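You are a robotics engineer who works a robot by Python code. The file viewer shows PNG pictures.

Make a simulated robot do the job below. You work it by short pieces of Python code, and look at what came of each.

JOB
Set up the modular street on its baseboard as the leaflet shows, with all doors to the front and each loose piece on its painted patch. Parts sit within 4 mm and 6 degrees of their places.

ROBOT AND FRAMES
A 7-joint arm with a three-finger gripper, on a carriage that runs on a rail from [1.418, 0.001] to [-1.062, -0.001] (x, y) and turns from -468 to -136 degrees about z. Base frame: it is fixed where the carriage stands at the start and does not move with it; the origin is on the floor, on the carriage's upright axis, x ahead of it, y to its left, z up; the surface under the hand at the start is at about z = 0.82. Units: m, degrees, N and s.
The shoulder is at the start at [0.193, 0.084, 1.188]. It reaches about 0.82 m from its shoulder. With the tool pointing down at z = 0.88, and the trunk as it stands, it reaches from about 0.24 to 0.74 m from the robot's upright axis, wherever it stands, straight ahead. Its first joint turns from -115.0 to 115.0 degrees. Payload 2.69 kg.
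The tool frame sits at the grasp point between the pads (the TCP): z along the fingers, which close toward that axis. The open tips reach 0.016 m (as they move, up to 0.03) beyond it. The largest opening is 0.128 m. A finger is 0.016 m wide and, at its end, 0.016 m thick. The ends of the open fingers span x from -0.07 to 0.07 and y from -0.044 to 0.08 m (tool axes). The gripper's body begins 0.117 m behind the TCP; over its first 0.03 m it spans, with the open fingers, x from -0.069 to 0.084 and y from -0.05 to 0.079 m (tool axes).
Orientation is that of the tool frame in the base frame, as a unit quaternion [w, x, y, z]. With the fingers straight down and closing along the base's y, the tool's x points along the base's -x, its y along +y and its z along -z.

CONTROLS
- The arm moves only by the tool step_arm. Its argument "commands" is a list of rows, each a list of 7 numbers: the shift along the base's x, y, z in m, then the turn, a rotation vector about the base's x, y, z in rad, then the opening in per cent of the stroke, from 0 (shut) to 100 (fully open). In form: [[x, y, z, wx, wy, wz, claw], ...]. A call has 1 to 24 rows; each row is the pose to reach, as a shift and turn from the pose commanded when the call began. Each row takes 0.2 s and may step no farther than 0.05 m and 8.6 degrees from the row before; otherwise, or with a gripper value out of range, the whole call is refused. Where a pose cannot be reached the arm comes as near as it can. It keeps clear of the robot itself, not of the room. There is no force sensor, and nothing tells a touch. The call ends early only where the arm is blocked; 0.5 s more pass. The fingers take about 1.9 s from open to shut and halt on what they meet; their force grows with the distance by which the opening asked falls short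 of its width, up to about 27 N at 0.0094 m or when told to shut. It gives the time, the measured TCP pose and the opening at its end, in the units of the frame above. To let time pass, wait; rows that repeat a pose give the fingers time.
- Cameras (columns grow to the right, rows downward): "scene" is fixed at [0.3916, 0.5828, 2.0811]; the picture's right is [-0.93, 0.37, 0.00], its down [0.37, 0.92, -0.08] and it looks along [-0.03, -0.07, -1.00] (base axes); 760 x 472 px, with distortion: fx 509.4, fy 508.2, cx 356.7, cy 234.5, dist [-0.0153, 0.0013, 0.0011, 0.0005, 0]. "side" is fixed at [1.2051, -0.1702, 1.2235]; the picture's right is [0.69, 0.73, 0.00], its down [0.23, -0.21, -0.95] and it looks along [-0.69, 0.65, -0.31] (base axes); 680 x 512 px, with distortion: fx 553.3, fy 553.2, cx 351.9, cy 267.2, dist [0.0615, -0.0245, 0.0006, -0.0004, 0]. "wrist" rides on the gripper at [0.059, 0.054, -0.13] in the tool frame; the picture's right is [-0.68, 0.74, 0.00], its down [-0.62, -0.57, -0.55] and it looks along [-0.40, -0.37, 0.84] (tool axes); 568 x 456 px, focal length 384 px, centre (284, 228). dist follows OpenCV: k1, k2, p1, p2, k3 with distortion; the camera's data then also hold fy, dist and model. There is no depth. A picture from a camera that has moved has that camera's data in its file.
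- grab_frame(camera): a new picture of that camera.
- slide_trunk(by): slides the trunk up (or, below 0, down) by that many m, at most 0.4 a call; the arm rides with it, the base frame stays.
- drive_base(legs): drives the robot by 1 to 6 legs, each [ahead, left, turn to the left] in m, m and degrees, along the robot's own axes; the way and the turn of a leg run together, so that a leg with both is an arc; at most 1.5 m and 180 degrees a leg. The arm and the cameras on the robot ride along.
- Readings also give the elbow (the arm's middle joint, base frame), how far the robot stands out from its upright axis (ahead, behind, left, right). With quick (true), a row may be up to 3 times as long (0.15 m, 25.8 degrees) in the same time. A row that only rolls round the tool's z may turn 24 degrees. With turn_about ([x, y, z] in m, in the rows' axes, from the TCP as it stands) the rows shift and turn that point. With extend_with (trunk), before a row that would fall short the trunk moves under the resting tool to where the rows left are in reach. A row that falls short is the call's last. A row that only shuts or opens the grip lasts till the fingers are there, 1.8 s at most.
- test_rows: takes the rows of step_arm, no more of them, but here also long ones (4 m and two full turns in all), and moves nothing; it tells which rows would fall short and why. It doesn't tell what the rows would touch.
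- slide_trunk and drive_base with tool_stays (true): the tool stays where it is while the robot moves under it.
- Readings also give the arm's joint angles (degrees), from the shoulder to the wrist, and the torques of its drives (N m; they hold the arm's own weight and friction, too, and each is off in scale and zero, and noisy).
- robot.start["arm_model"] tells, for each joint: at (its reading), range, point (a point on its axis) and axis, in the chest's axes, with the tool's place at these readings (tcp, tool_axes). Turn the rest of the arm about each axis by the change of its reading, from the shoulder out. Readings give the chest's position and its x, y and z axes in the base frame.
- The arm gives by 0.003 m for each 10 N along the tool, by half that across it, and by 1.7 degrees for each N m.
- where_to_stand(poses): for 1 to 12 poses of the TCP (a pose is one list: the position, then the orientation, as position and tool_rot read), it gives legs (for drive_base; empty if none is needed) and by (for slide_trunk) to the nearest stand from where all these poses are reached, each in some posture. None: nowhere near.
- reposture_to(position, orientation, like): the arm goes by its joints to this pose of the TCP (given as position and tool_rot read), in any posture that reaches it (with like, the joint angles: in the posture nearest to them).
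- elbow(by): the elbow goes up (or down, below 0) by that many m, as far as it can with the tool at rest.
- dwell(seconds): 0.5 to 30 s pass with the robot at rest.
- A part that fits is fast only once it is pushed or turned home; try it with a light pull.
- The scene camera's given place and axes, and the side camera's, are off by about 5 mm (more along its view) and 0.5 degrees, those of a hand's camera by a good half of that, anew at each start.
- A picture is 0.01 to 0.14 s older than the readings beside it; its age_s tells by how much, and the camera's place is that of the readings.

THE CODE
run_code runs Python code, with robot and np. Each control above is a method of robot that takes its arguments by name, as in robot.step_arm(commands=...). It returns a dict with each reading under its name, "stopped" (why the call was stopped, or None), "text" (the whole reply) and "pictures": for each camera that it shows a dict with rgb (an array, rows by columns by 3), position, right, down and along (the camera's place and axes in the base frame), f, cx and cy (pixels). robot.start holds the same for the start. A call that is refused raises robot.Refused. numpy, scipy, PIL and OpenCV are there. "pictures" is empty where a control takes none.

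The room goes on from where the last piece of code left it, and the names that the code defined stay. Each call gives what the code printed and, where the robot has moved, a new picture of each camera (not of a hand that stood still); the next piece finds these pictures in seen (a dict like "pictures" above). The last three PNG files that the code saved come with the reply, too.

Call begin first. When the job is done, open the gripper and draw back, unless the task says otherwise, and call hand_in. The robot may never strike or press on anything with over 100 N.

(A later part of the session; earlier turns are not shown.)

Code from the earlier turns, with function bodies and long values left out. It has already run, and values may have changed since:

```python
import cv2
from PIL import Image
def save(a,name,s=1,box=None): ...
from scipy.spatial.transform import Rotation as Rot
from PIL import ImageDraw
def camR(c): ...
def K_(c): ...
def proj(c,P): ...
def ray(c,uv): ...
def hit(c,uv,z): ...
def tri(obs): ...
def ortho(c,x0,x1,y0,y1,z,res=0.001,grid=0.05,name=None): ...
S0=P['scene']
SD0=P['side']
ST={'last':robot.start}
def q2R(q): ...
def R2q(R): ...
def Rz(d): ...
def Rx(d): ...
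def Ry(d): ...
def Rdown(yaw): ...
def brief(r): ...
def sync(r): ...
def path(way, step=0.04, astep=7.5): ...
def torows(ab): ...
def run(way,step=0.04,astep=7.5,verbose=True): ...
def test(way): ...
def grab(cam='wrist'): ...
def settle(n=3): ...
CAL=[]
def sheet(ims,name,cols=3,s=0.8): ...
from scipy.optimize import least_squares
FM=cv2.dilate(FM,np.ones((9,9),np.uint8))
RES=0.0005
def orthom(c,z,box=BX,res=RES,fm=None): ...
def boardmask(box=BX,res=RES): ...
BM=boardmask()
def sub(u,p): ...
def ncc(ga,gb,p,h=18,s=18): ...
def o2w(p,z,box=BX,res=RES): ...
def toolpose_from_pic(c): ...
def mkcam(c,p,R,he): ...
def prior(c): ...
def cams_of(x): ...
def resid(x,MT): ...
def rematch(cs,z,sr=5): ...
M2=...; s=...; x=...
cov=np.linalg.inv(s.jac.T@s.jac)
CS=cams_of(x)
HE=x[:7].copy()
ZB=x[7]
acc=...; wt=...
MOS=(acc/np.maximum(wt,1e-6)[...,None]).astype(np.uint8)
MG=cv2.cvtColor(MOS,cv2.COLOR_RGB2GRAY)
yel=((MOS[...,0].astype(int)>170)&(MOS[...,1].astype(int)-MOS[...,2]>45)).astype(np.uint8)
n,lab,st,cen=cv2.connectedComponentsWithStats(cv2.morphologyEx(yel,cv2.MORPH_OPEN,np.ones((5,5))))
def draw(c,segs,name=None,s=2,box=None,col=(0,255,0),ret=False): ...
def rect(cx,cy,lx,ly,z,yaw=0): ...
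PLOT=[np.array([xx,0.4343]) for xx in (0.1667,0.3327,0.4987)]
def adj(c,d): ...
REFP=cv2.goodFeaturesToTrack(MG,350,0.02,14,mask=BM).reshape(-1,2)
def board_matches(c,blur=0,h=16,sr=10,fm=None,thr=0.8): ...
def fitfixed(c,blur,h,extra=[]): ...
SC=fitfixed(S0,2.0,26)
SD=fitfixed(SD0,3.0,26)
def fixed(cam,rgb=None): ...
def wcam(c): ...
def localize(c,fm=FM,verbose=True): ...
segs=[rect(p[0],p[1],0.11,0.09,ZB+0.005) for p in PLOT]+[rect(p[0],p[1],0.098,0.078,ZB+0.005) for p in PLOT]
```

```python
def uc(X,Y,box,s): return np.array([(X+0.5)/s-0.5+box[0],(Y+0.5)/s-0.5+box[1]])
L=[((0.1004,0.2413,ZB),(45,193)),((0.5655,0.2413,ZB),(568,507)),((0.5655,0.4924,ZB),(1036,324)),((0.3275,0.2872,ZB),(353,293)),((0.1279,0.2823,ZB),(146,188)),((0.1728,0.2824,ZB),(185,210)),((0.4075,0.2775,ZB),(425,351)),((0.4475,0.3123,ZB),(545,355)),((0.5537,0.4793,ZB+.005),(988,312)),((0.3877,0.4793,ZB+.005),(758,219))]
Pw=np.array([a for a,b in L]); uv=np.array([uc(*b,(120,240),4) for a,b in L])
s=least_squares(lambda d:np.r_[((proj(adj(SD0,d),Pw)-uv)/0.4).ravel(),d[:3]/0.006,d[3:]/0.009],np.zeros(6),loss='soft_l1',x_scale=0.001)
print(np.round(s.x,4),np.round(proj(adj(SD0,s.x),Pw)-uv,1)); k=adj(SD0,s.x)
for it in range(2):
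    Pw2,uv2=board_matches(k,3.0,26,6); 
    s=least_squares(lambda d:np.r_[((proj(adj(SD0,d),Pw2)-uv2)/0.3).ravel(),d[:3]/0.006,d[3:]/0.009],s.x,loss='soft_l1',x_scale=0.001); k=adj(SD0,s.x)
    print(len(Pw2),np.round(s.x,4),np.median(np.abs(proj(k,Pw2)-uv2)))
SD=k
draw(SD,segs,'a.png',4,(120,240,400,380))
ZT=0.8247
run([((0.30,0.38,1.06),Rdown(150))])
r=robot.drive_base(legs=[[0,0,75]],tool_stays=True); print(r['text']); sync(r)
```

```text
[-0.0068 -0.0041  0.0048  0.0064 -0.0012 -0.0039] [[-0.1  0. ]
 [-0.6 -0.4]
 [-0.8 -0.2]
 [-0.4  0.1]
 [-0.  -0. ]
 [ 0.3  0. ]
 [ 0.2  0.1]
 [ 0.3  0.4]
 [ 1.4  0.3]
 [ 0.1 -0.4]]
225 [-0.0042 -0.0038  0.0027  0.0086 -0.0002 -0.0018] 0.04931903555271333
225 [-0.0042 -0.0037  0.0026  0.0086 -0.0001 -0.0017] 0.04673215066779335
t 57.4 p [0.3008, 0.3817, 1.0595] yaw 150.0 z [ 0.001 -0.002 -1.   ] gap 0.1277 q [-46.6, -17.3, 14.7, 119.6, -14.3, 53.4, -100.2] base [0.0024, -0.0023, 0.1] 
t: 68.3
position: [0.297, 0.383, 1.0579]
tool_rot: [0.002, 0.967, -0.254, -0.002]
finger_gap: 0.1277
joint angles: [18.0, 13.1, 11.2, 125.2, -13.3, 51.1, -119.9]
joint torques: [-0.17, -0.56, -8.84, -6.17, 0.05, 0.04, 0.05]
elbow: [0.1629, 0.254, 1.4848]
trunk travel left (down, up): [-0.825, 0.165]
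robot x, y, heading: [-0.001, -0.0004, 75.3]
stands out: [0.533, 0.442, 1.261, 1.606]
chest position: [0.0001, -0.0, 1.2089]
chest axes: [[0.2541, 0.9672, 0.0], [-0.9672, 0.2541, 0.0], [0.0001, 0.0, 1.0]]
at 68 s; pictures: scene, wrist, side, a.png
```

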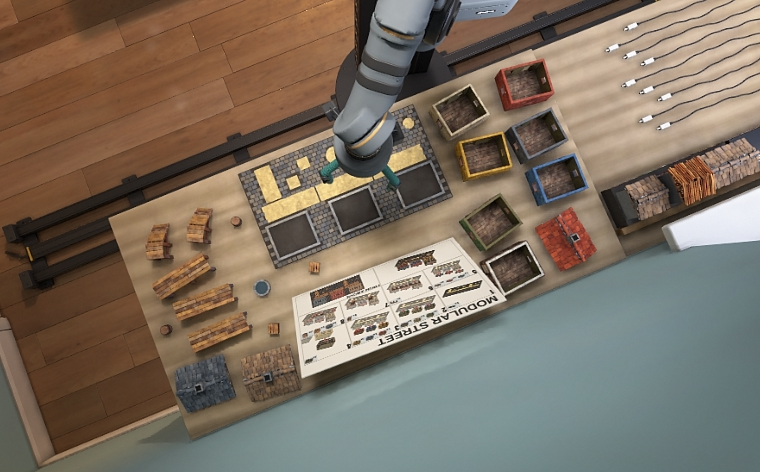

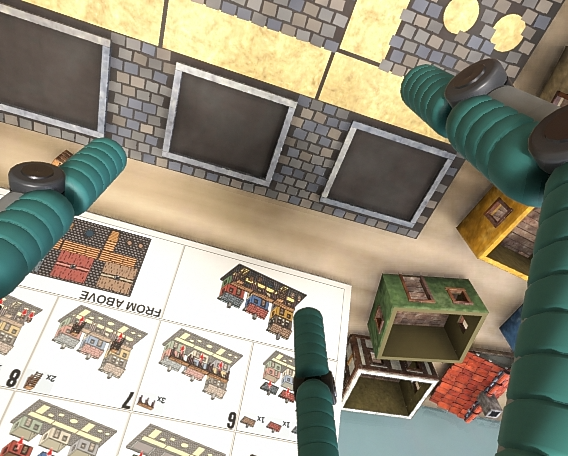

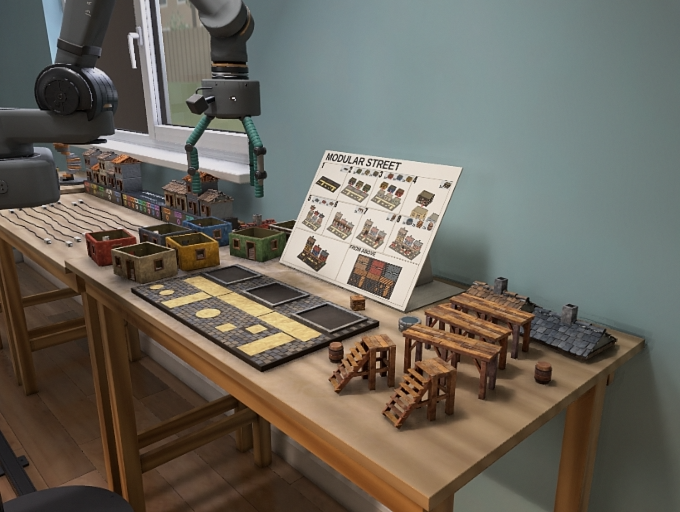

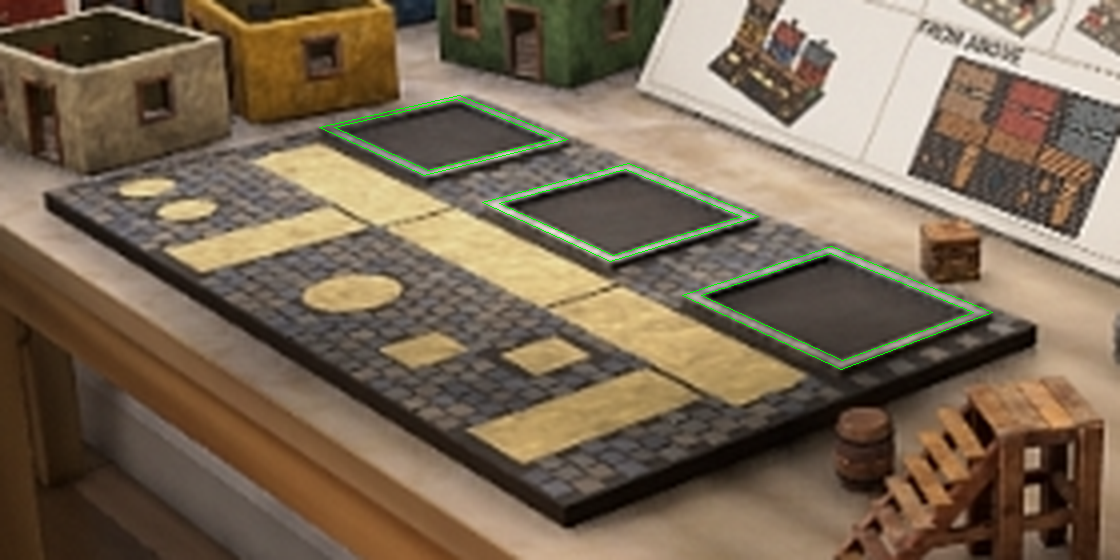

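```python
def look(n=2,fm=FM,verbose=True):
    settle(n); return localize(grab(),fm,verbose)
V=[look()]
for p,R in [((0.05,0.40,1.03),Rdown(132.7)),((-0.10,0.35,1.02),Rdown(132.7)),((-0.08,0.48,1.0),Rdown(132.7)),((-0.05,0.6,1.0),Rdown(132.7))]:
    run([(p,R)]); V.append(look())
sheet([np.rot90(v['rgb'],2) for v in V[1:]],'a.png',2,1.25)
```

```text
fix n 81 res 0.04 d(prior) [-0.2  0.7  0.3] [ 0.02 -0.06 -0.04] d(cmd) [-0.5 -0.4  0.6]
t 70.7 p [0.0486, 0.3999, 1.0319] yaw 132.8 z [ 0.002  0.004 -1.   ] gap 0.1277 q [-25.0, 28.3, 2.4, 146.8, -9.2, 35.5, -69.8] base [-0.0009, -0.0004, 75.3] 
fix n 20 res 0.04 d(prior) [0.2 1.1 0.6] [ 0.01 -0.02  0.05] d(cmd) [-1.4  1.   1.8]
t 72.5 p [-0.1001, 0.3497, 1.02] yaw 132.8 z [ 0.003  0.003 -1.   ] gap 0.1277 q [-75.1, 65.8, 7.4, 144.3, -8.7, 32.6, -56.3] base [-0.001, -0.0004, 75.3] 
no board fix
t 74.3 p [-0.0815, 0.4802, 1.001] yaw 133.0 z [ 0.001 -0.003 -1.   ] gap 0.1277 q [-66.7, 56.5, 27.1, 116.8, -11.1, 42.2, -58.3] base [-0.001, -0.0004, 75.3] 
no board fix
t 76.1 p [-0.05, 0.6003, 1.0012] yaw 132.6 z [ 0.003 -0.003 -1.   ] gap 0.1277 q [-51.2, 40.3, 41.1, 88.3, -16.1, 59.4, -62.2] base [-0.001, -0.0004, 75.3] 
no board fix
at 77 s; pictures: scene, wrist, side, a.png
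```

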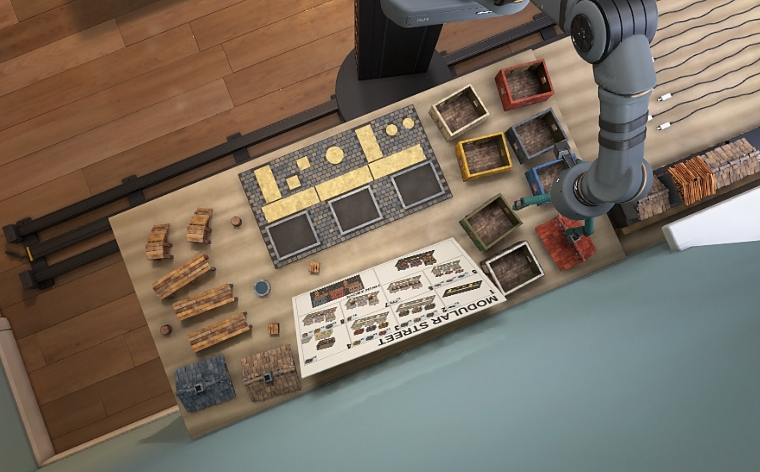

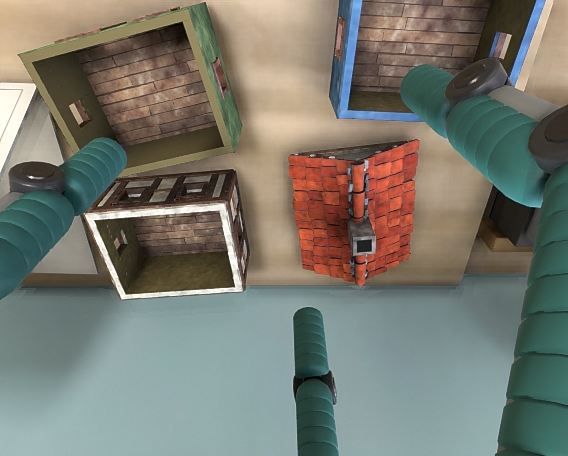

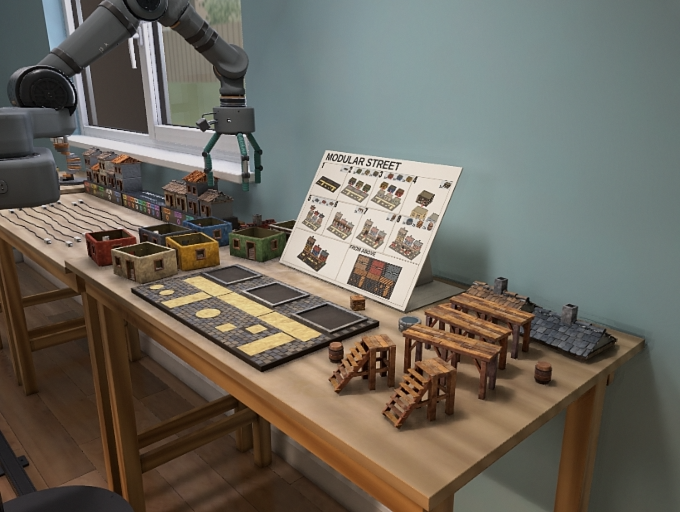

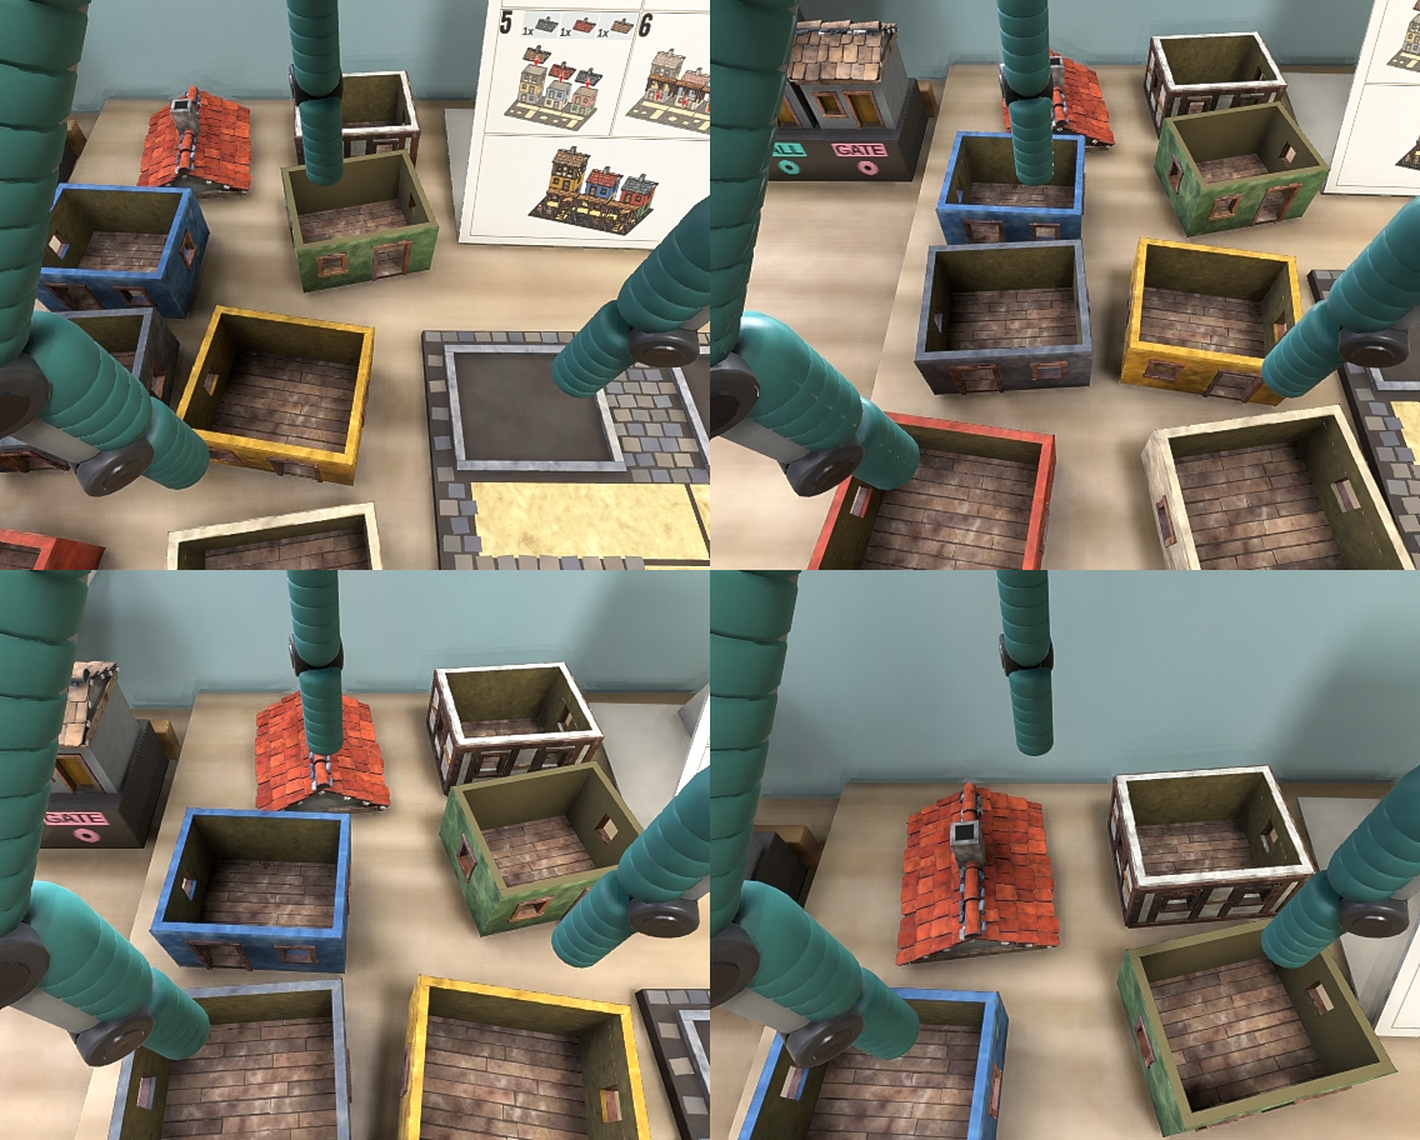

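```python
from scipy.ndimage import map_coordinates, gaussian_filter
def T6(x):  # x,y,z,yaw,rx,ry (deg)
    return np.array(x[:3]),Rz(x[3])@Rx(x[4] if len(x)>4 else 0)@Ry(x[5] if len(x)>5 else 0)
def rectedges(lx,ly,z=0,cx=0,cy=0):
    r=rect(cx,cy,lx,ly,z); return [(r[i],r[i+1]) for i in range(4)]
def rim_model(lx=0.11,ly=0.09,t=0.006): return rectedges(lx,ly)+rectedges(lx-2*t,ly-2*t)
def samples(edges,ds=0.003):
    Pp=[];D=[]
    for a,b in edges:
        a=np.array(a,float);b=np.array(b,float);L=np.linalg.norm(b-a); n=max(2,int(L/ds))
        for t in (np.arange(n)+0.5)/n: Pp.append(a+(b-a)*t); D.append((b-a)/L)
    return np.array(Pp),np.array(D)
def edge_search(c,Pw,Dw,rng,fm=None,thr=6):
    u=proj(c,Pw); d=proj(c,Pw+Dw*0.001)-u; d/=np.linalg.norm(d,axis=1,keepdims=True)+1e-9; n=np.c_[-d[:,1],d[:,0]]
    H,W_=c['rgb'].shape[:2]
    ok=(u[:,0]>rng+2)&(u[:,0]<W_-rng-3)&(u[:,1]>rng+2)&(u[:,1]<H-rng-3)
    if fm is not None: ok&=fm[np.clip(u[:,1],0,H-1).astype(int),np.clip(u[:,0],0,W_-1).astype(int)]==0
    ts=np.arange(-rng-0.75,rng+0.76,0.25); im=c['rgb'].astype(float); prof=0
    for o in (-1.5,0,1.5):
        q=u[:,None,:]+n[:,None,:]*ts[None,:,None]+d[:,None,:]*o
        prof=prof+np.stack([map_coordinates(im[...,k],[q[...,1],q[...,0]],order=1,mode='nearest') for k in range(3)],-1)/3
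    g=np.linalg.norm(prof[:,6:]-prof[:,:-6],axis=-1)/1.5; tt=ts[3:-3]
    g=gaussian_filter(g,(0,1.5))
    j=(g*np.exp(-0.5*(tt/(rng*1.2))**2)).argmax(1)
    for _ in range(4):
        jl=np.clip(j-1,0,len(tt)-1); jr=np.clip(j+1,0,len(tt)-1); ar=np.arange(len(j))
        j=np.where(g[ar,jl]>g[ar,j],jl,np.where(g[ar,jr]>g[ar,j],jr,j))
    ok&=(g[np.arange(len(j)),j]>thr)&(j>0)&(j<len(tt)-1)
    return ok,u+n*tt[j][:,None],n
def fit(edges,x0,views,free=(0,1,3),rngs=(5,3,2),fms=None,verbose=True,ds=0.003,mm=False):
    x=np.r_[np.array(x0,float),np.zeros(6-len(x0))]; Pm,Dm=samples(edges,ds); free=list(free); sc=np.array([.001,.001,.001,1,1,1])[free]
    for rng in rngs:
        p,R=T6(x); obs=[]
        for i,c in enumerate(views):
            fm=(fms[i] if fms else (c.get('fm',FM) if c['rgb'].shape[0]==456 else None))
            rr=rng if c['rgb'].shape[0]==456 else max(1.0,rng*0.4)
            ok,q,n=edge_search(c,Pm@R.T+p,Dm@R.T,rr,fm); obs.append((c,ok,q[ok],n[ok]))
        def f(v):
            y=x.copy(); y[free]+=v*sc; p,R=T6(y)
            return np.concatenate([((proj(c,Pm[ok]@R.T+p)-q)*n).sum(1) for c,ok,q,n in obs if ok.any()]+[v*0.01])
        s=least_squares(f,np.zeros(len(free)),loss='cauchy',f_scale=0.5); x[free]+=s.x*sc
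    if verbose: print('fit',np.round(x[:3],4),np.round(x[3:],2),'n',[int(o[1].sum()) for o in obs],'res %.2f'%np.median(np.abs(s.fun)))
    return x
def place_edges(edges,x):
    p,R=T6(x); return [np.array([a,b])@R.T+p for a,b in edges]
RIM=rim_model()
H0={'blue':(-0.142,0.553,0.885,-2),'grey':(-0.141,0.436,0.885,4),'red':(-0.166,0.309,0.885,-8),'yellow':(-0.002,0.435,0.885,-8),'cream':(0.009,0.313,0.885,8.5),'green':(0.046,0.588,0.885,13.5),'timber':(0.044,0.706,0.885,4.5)}
HS={}
for k,v in H0.items():
    y=fit(RIM,v,[SC],rngs=(5,3),verbose=False); print(k,np.round(y,4))
    HS[k]=fit(RIM,y,V[1:]+[SC],free=(0,1,2,3),rngs=(8,6,4,3,2))
sg=sum([place_edges(RIM,x_) for x_ in HS.values()],[])
sheet([np.rot90(draw(v,sg,s=1.25),2) for v in V[1:]],'a.png',2,1)
```

```text
blue [-0.1429  0.5533  0.885  -2.5526  0.      0.    ]
fit [-0.1441  0.553   0.8826] [-2.67  0.    0.  ] n [163, 183, 230, 72, 244] res 0.30
grey [-0.1418  0.436   0.885   3.4671  0.      0.    ]
fit [-0.1435  0.4358  0.882 ] [3.63 0.   0.  ] n [54, 218, 69, 0, 242] res 0.27
red [-0.1671  0.3076  0.885  -7.5524  0.      0.    ]
fit [-0.1685  0.3069  0.8816] [-7.37  0.    0.  ] n [19, 105, 0, 0, 243] res 0.26
yellow [-1.6000e-03  4.3390e-01  8.8500e-01 -8.8054e+00  0.0000e+00  0.0000e+00]
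fit [-0.0025  0.4341  0.8813] [-8.86  0.    0.  ] n [215, 185, 100, 0, 219] res 0.28
cream [0.0096 0.3118 0.885  8.0882 0.     0.    ]
fit [0.0089 0.311  0.8817] [8.19 0.   0.  ] n [92, 157, 0, 0, 247] res 0.27
green [ 0.0462  0.5874  0.885  12.9929  0.      0.    ]
fit [0.0456 0.5873 0.882 ] [13.03  0.    0.  ] n [205, 234, 169, 198, 216] res 0.26
timber [0.0433 0.7084 0.885  4.9295 0.     0.    ]
fit [0.0425 0.7087 0.8814] [5.09 0.   0.  ] n [112, 248, 248, 240, 243] res 0.27
at 77 s; pictures: a.png
```

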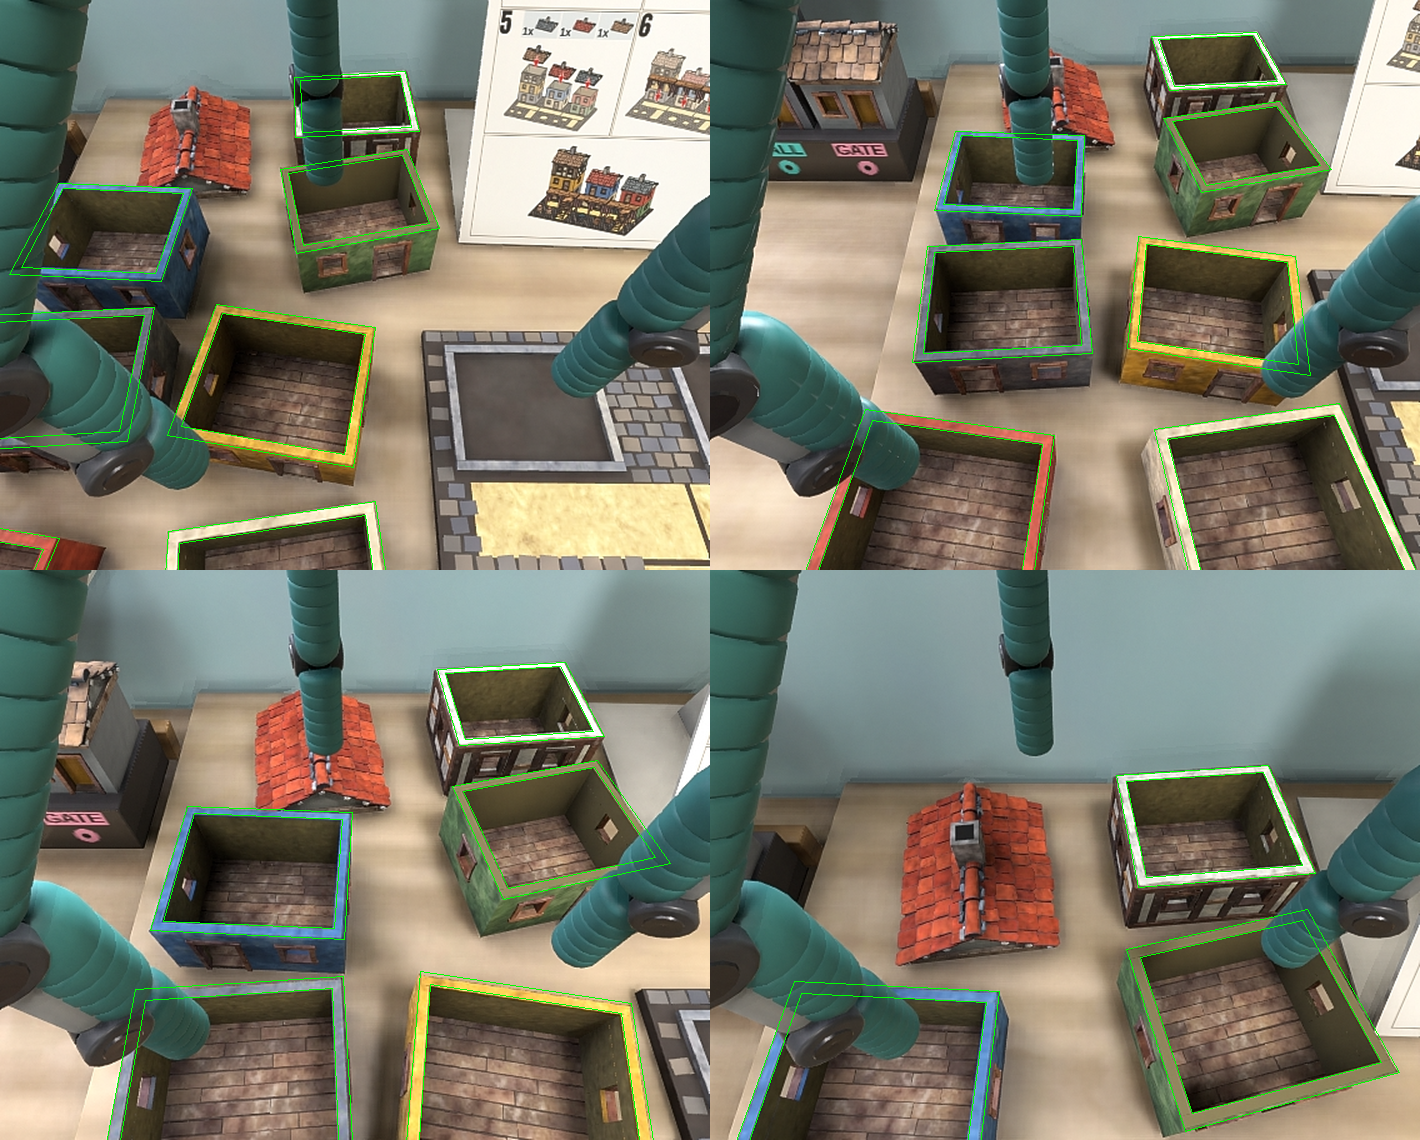

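```python
run([((-0.03,0.5,1.04),None),((0.2,0.42,1.04),Rdown(90)),((0.62,0.33,1.0),Rdown(43))])
def grip(g,n=1):
    r=run([(None,None,g)]+[(None,None,g)]*n,verbose=False); return r
G={};ims=[];ims2=[]
for g in (100,50,25,10,0):
    r=grip(g,2); w=wcam(grab()); sd=fixed('side'); G[g]=(w,sd,r['finger_gap']); print(g,r['finger_gap'])
    p,R=w['tpe'],w['tRe']
    ax=[(np.array([p+R@[0,0,-0.1],p+R@[0,0,0.03]]),(255,0,0)),(np.array([p-R@[0.02,0,0],p+R@[0.02,0,0]]),(255,255,0)),(np.array([p-R@[0,0.02,0],p+R@[0,0.02,0]]),(0,255,0))]
    u=proj(sd,p).astype(int)
    ims.append(draw(sd,ax,s=2.5,box=(u[0]-75,u[1]-130,u[0]+75,u[1]+40))); ims2.append(draw(w,ax,s=0.8))
sheet(ims,'a.png',3,1.1); sheet(ims2,'b.png',3,1)
```

```text
t 83.0 p [0.6237, 0.3296, 0.9999] yaw 42.9 z [ 0.  0. -1.] gap 0.1277 q [35.4, 20.6, 68.0, 32.3, -28.8, 95.2, -52.2] base [-0.001, -0.0004, 75.3] 
100 0.1277
50 0.0641
25 0.032
10 0.0127
0 0.0021
at 89 s; pictures: scene, wrist, side, a.png, b.png
```

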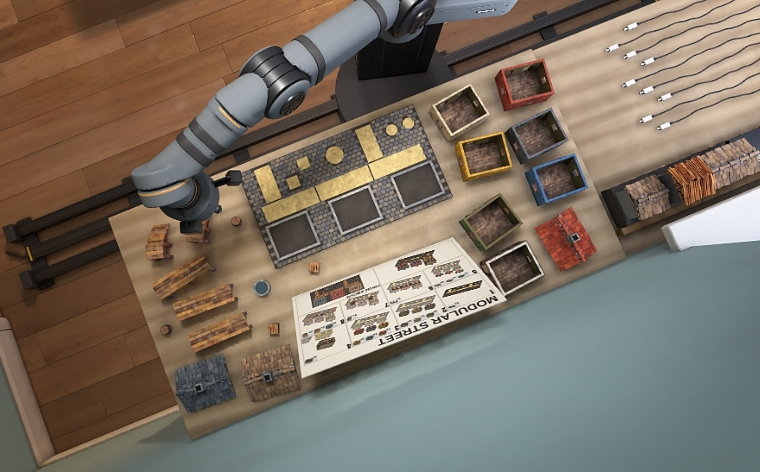

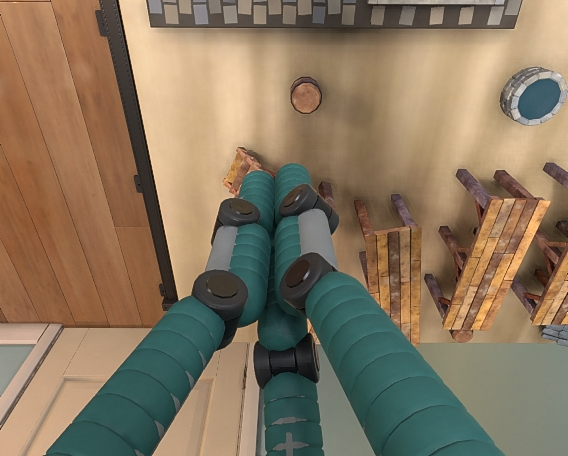

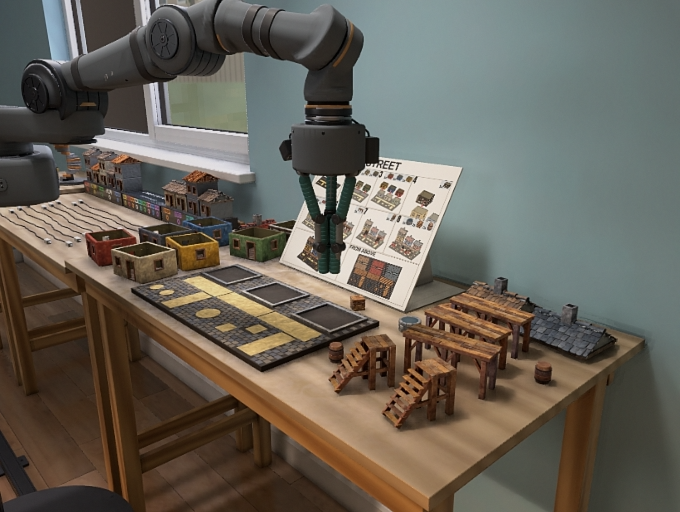

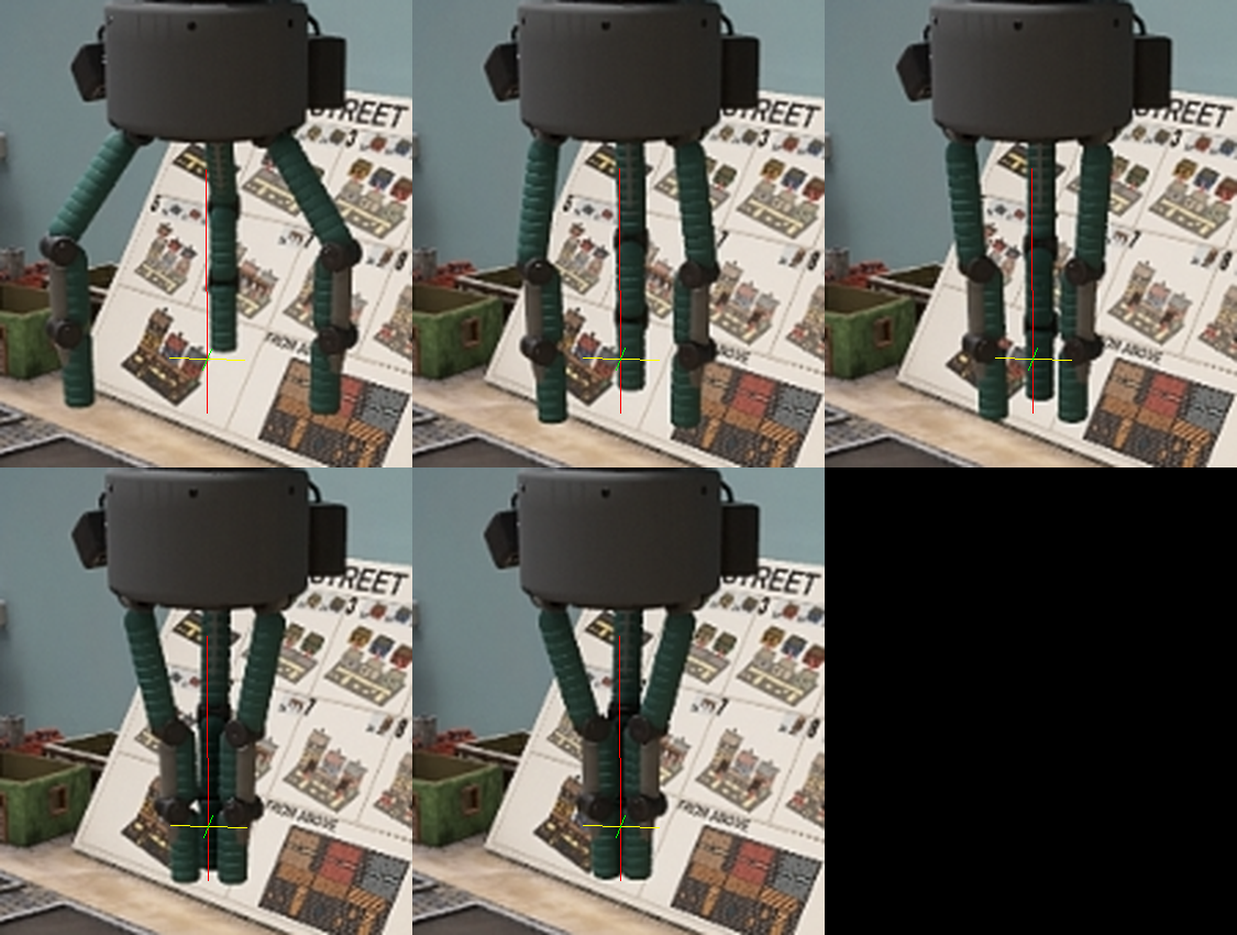

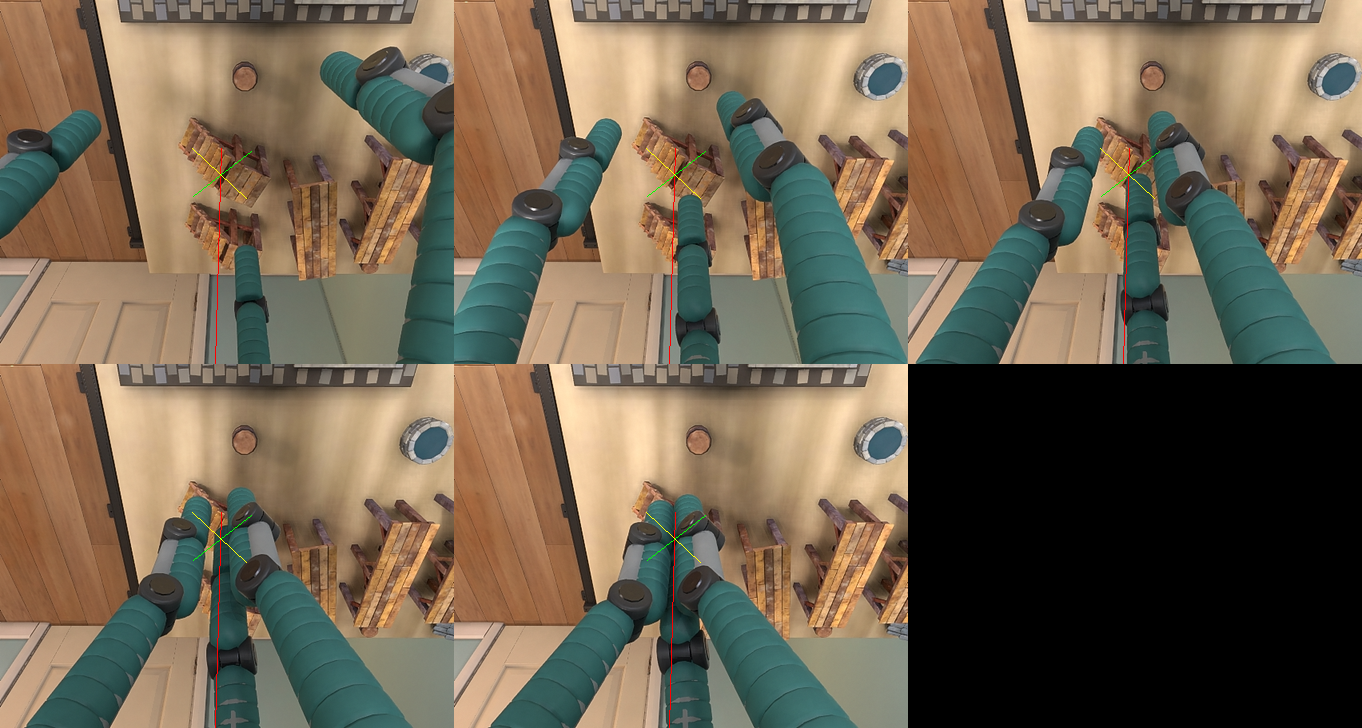

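```python
def tipz(gap):
    R=gap/2+0.008; return 0.030-0.07*(1-np.sqrt(1-((R-0.030)/0.07)**2))
def finger_spheres(gap):
    R=gap/2+0.008; zt=tipz(gap); out=[]
    for a in (90,210,330):
        e=np.array([np.cos(np.radians(a)),np.sin(np.radians(a)),0]); z=np.array([0,0,1.])
        for t in np.linspace(0.005,0.03,10): out.append((e*R+z*(zt-t),0.0088))
        for t in np.linspace(0.035,0.073,10): out.append((e*(R+0.003)+z*(zt-t),0.0135))
        a0=e*(R+0.004)+z*(zt-0.073); a1=e*0.035+z*(-0.117)
        for t in np.linspace(0,1,25): out.append((a0+(a1-a0)*t,0.0108))
    return out
CAMT=mkcam(CAL[0],np.zeros(3),np.eye(3),HE)
def fmask(gap,dil=5):
    m=np.zeros((456,568),np.uint8); Rc=camR(CAMT)
    dirs=np.random.RandomState(0).randn(150,3); dirs/=np.linalg.norm(dirs,axis=1,keepdims=True)
    for p,r in finger_spheres(gap):
        q=p+dirs*r
        if ((q-CAMT['position'])@Rc[2]).min()<0.008: continue
        cv2.fillConvexPoly(m,cv2.convexHull(np.round(proj(CAMT,q)).astype(np.int32)),1)
    return cv2.dilate(m,np.ones((dil,dil),np.uint8)) if dil else m
def circ(c,r,z,n=24): return np.array([[c[0]+r*np.cos(a),c[1]+r*np.sin(a),z] for a in np.linspace(0,2*np.pi,n+1)])
ims=[];ims2=[]
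for g in (100,50,25,10):
    w,sd,gap=G[g]; m=fmask(gap,0); im=w['rgb'].copy(); im[cv2.morphologyEx(m,cv2.MORPH_GRADIENT,np.ones((2,2)))>0]=(255,0,0)
    k=dict(CAMT); k['rgb']=im; R=gap/2+0.008
    cs=[circ((R*np.cos(np.radians(a)),R*np.sin(np.radians(a))),0.008,tipz(gap)) for a in (90,210,330)]
    ims.append(draw(k,cs,s=1.2))
    u=proj(sd,w['tpe']).astype(int)
    ims2.append(draw(sd,[c_@w['tRe'].T+w['tpe'] for c_ in cs],s=4,box=(u[0]-65,u[1]-30,u[0]+65,u[1]+35)))
sheet(ims,'a.png',2,1); sheet(ims2,'b.png',2,1)
def look(n=2,verbose=True,extra=None):
    if n: settle(n)
    c=grab(); fm=fmask(c['gap'])
    if extra is not None: fm=fm|extra
    c['fm']=fm
    return localize(c,fm,verbose)
```

```text
at 89 s; pictures: a.png, b.png
```

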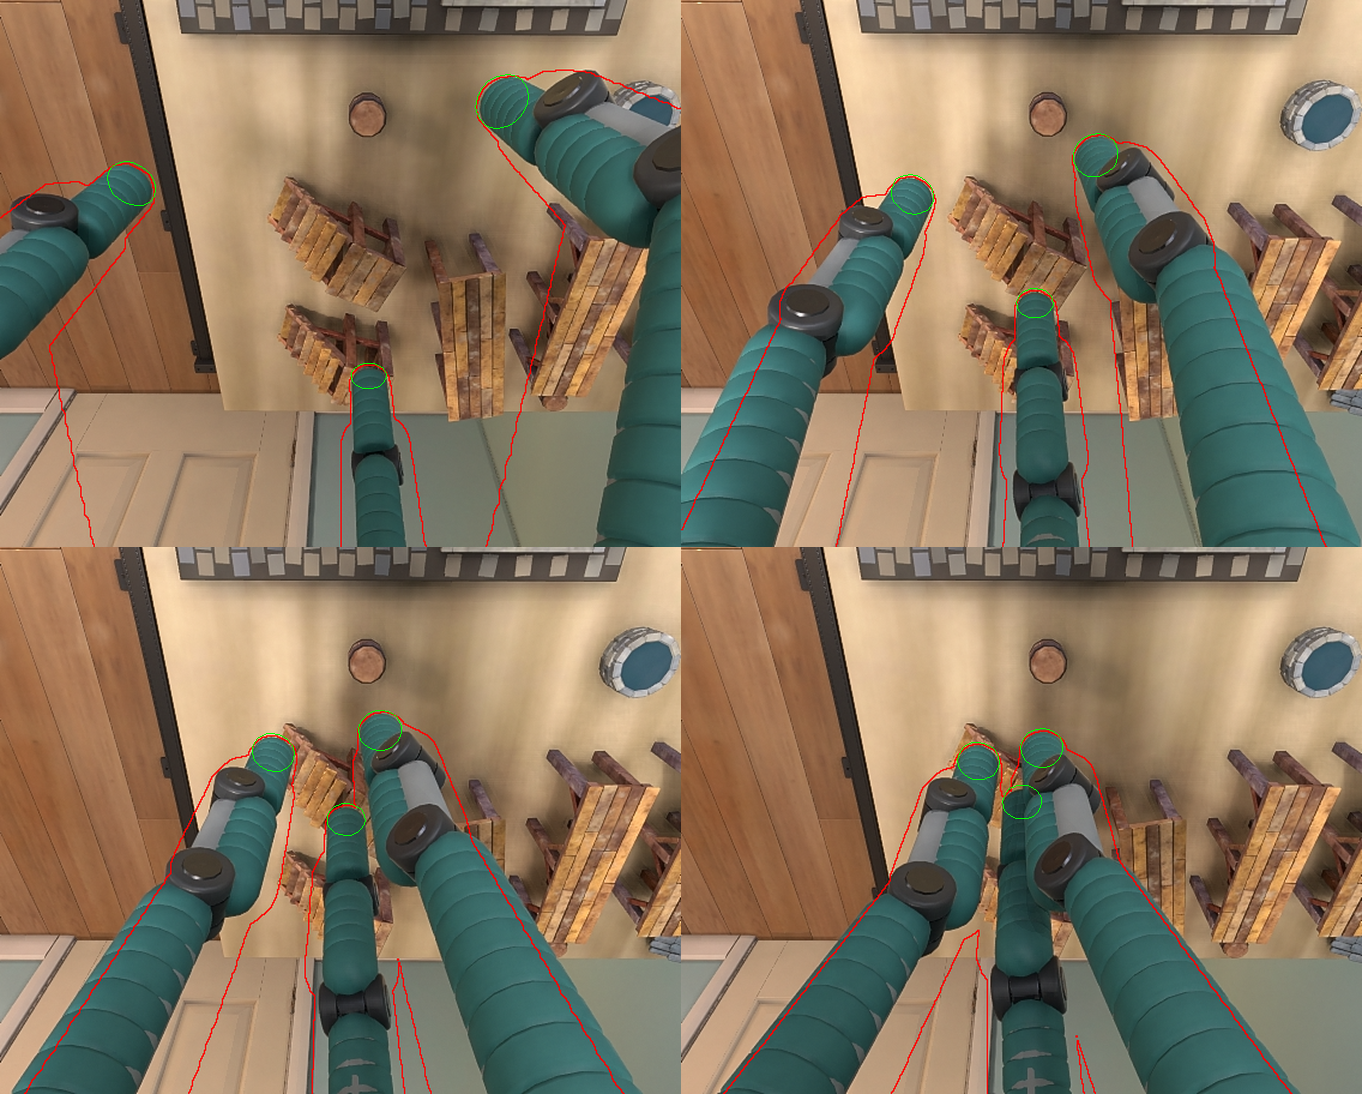

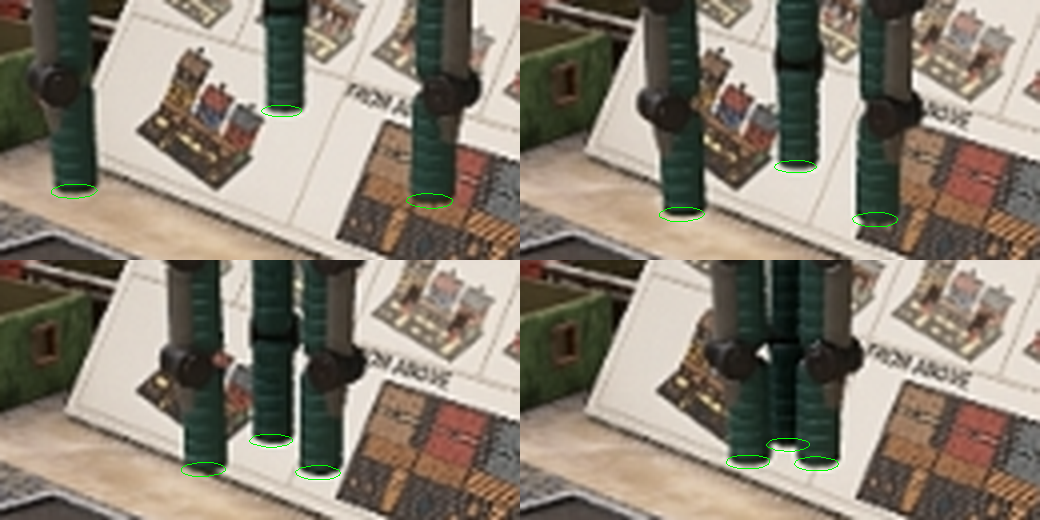

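```python
def finger_spheres(gap):
    R=gap/2+0.008; zt=tipz(gap); out=[]
    for a in (90,210,330):
        e=np.array([np.cos(np.radians(a)),np.sin(np.radians(a)),0]); z=np.array([0,0,1.])
        for t in np.linspace(0.005,0.03,10): out.append((e*R+z*(zt-t),0.0086))
        for t in np.linspace(0.036,0.071,10): out.append((e*(R+0.003)+z*(zt-t),0.0125))
        a0=e*(R+0.005)+z*(zt-0.071); a1=e*0.036+z*(-0.128)
        for t in np.linspace(0,1,25): out.append((a0+(a1-a0)*t,0.0108))
        a1=e*0.036+z*(zt-0.071-np.sqrt(max(0.072**2-(R+0.005-0.036)**2,0)))
        for t in np.linspace(0,1,25): out.append((a0+(a1-a0)*t,0.0108))
    return out
def base_to(x=None,h=None,stay=True):
    bx,by,bh=ST['last']['robot x, y, heading']; legs=[]
    if x is not None and abs(x-bx)>0.005:
        d=x-bx; legs.append([float(d*np.cos(np.radians(bh))),float(-d*np.sin(np.radians(bh))),0])
    if h is not None and abs(h-bh)>1: legs.append([0,0,float(h-bh)])
    if not legs: return
    r=robot.drive_base(legs=legs,tool_stays=stay); sync(r); brief(r); return r
def trunk(by,stay=True):
    r=robot.slide_trunk(by=by,tool_stays=stay); sync(r); brief(r); print(r['trunk travel left (down, up)']); return r
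run([((0.45,0.42,1.0),Rdown(10),20)])
base_to(0.2,90)
WY=0.0040
def wallpose(h,dz=0.003,side='back',along=0.):
    # TCP pose that puts the wall's middle at tool y=WY, single finger outside
    c=np.array(h[:3]); yaw=h[3]
    if side=='back': yw=yaw; d=0.042
    elif side=='front': yw=yaw+180; d=0.042
    elif side=='left': yw=yaw+90; d=0.052
    elif side=='right': yw=yaw-90; d=0.052
    return c+Rz(yw)@[along,d-WY,dz],Rdown(yw)
p,R=wallpose(HS['cream'])
test([((0.2,0.42,1.0),R),(p+[0,0,0.06],R),(p,R)])
run([((0.2,0.42,1.0),R),(p+[0,0,0.06],R)])
w=look(); y=fit(RIM,HS['cream'],[w],free=(0,1,3))
draw(w,place_edges(RIM,y),'a.png',2);
```

```text
t 91.0 p [0.4506, 0.4208, 1.0004] yaw 9.9 z [-0.001 -0.008 -1.   ] gap 0.0252 q [-11.3, 60.6, 51.9, 63.3, -21.9, 76.7, -5.5] base [-0.0009, -0.0004, 75.3] 
t 97.9 p [0.4505, 0.4211, 1.0002] yaw 9.8 z [ 0.    -0.002 -1.   ] gap 0.0252 q [-30.4, 86.0, 36.0, 93.5, -15.9, 59.0, 8.8] base [0.2028, -0.0005, 89.9] 
every row is in reach
t 101.0 p [0.0055, 0.3467, 0.9431] yaw 8.0 z [ 0.002  0.    -1.   ] gap 0.0252 q [-88.2, 80.3, 27.4, 130.4, -6.7, 25.7, 83.3] base [0.2028, -0.0005, 89.9] 
fix n 26 res 0.03 d(prior) [ 0.6  1.  -0. ] [ 0.    0.03 -0.02] d(cmd) [ 1.9 -1.3 -1.5]
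fit [0.0088 0.3099 0.8817] [7.03 0.   0.  ] n [45] res 0.58
at 102 s; pictures: scene, wrist, side, a.png
```

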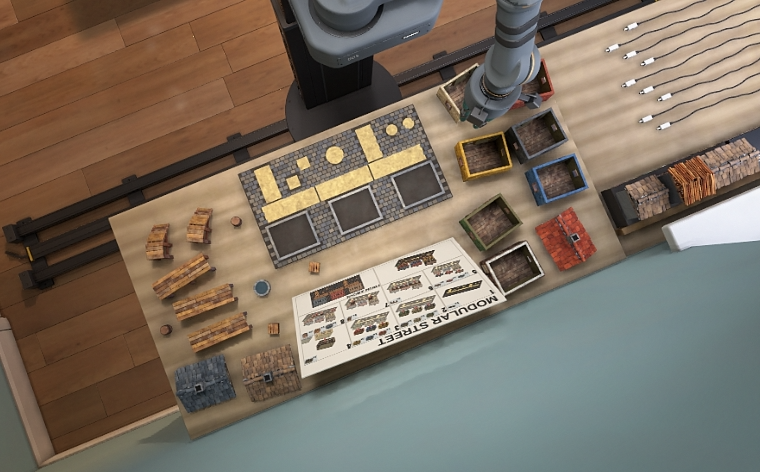

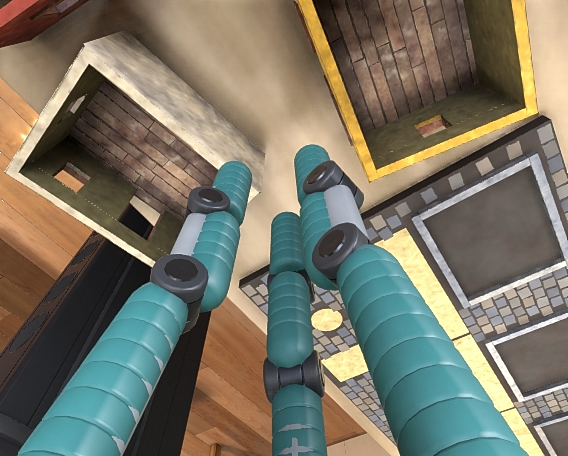

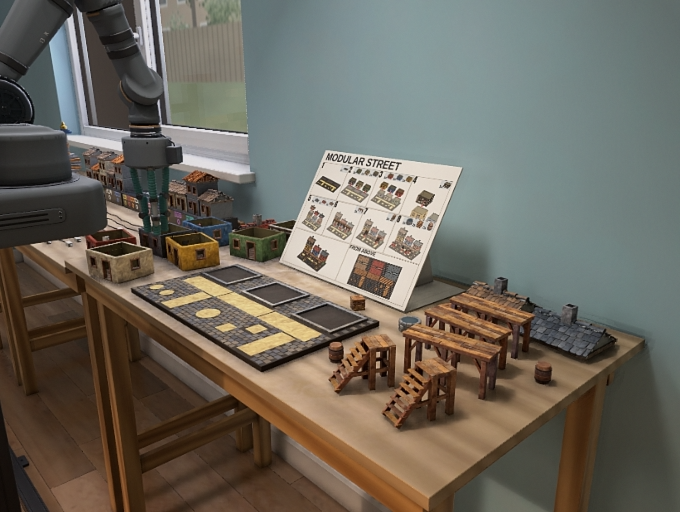

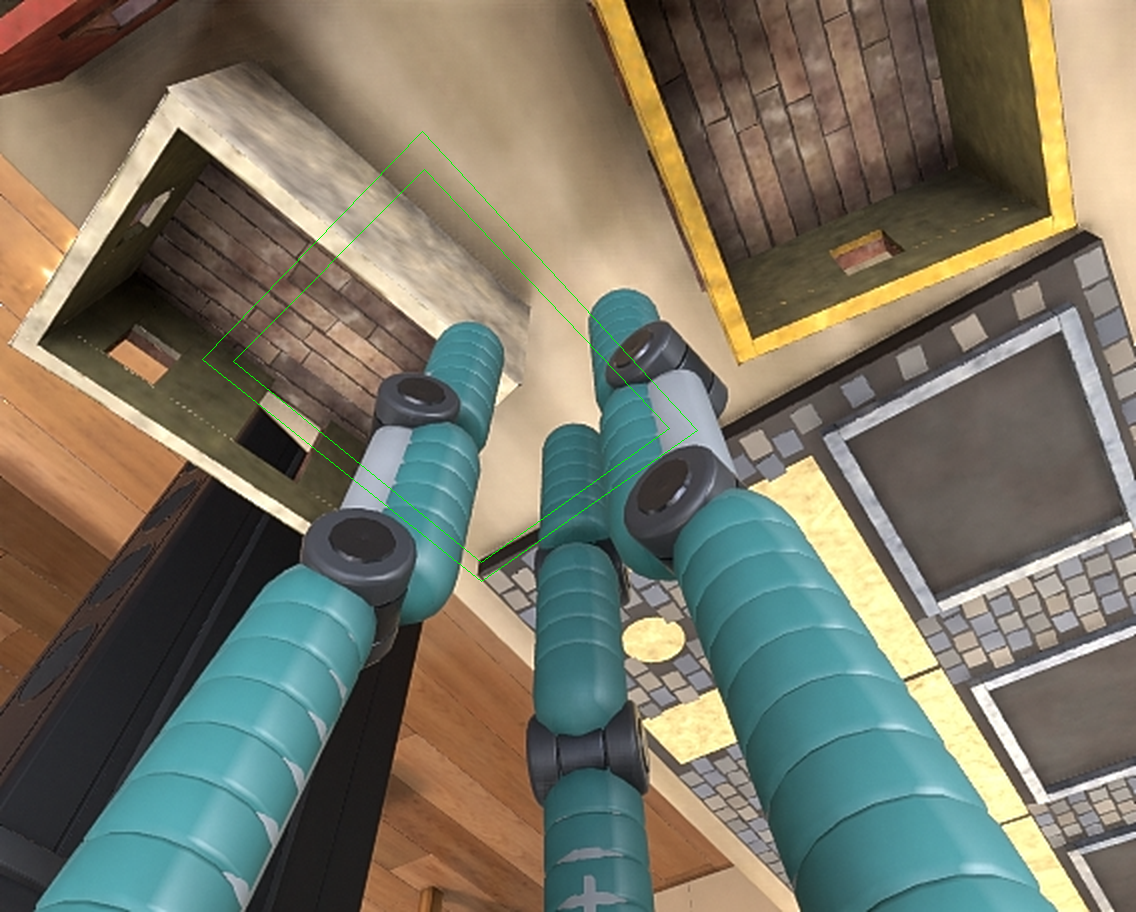

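```python
print(ST['last']['text'])
sc=fixed('scene'); sd=fixed('side')
for uvp in [(84,43),(6,172),(261,192)]: print(hit(w,uvp,0.8817))
a=hit(w,(84,43),0.8817); b=hit(w,(6,172),0.8817); c_=hit(w,(261,192),0.8817)
cen=(b+c_)/2; yw=np.degrees(np.arctan2(*(c_-a)[1::-1]))
y=fit(RIM,[*cen,yw],[w,sc],free=(0,1,2,3))
print(HS['cream'])
for k in HS:
    if k!='cream': print(k,np.round(HS[k][:4],4),end=' '); fit(RIM,HS[k],[w,sc,sd])
save(sd,'a.png',5,(60,170,260,310)); save(sc,'b.png',5,(400,30,600,200))
```

```text
t: 101.5
position: [0.0055, 0.3467, 0.9432]
tool_rot: [0.0, -0.071, 0.997, 0.0]
finger_gap: 0.0252
joint angles: [-88.1, 80.3, 27.4, 130.4, -6.5, 25.8, 83.0]
joint torques: [-0.25, -0.58, -10.49, -4.55, 0.09, 0.01, 0.05]
elbow: [0.0214, 0.227, 1.4275]
joints allow a turn about the tool's z of: [90.0, -270.0]
trunk travel left (down, up): [-0.807, 0.183]
robot x, y, heading: [0.2028, -0.0005, 89.9]
stands out: [0.415, 0.218, 1.472, 1.429]
chest position: [0.2015, 0.0006, 1.1863]
chest axes: [[0.0019, 1.0, 0.0], [-1.0, 0.0019, 0.0], [0.0, 0.0, 1.0]]
[-0.09172554  0.30604353  0.8817    ]
[-0.07304624  0.21895283  0.8817    ]
[0.01629883 0.3275979  0.8817    ]
fit [-0.029   0.2726  0.8818] [11.38  0.    0.  ] n [151, 168] res 0.26
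[0.00890575 0.31097774 0.88168485 8.19483837 0.         0.        ]
blue [-0.1441  0.553   0.8826 -2.6721] fit [-0.1439  0.5531  0.8826] [-2.63  0.    0.  ] n [0, 244, 146] res 0.25
grey [-0.1435  0.4358  0.882   3.6337] fit [-0.1432  0.4357  0.882 ] [3.62 0.   0.  ] n [0, 236, 158] res 0.25
red [-0.1685  0.3069  0.8816 -7.3696] fit [-0.168   0.3074  0.8816] [-6.63  0.    0.  ] n [2, 119, 177] res 0.24
yellow [-2.5000e-03  4.3410e-01  8.8130e-01 -8.8596e+00] fit [-0.0024  0.4339  0.8813] [-8.73  0.    0.  ] n [147, 231, 160] res 0.25
green [ 0.0456  0.5873  0.882  13.0288] fit [0.0454 0.5875 0.882 ] [13.01  0.    0.  ] n [0, 218, 142] res 0.25
timber [0.0425 0.7087 0.8814 5.0928] fit [0.0423 0.7088 0.8814] [4.97 0.   0.  ] n [0, 245, 114] res 0.24
at 102 s; pictures: a.png, b.png
```

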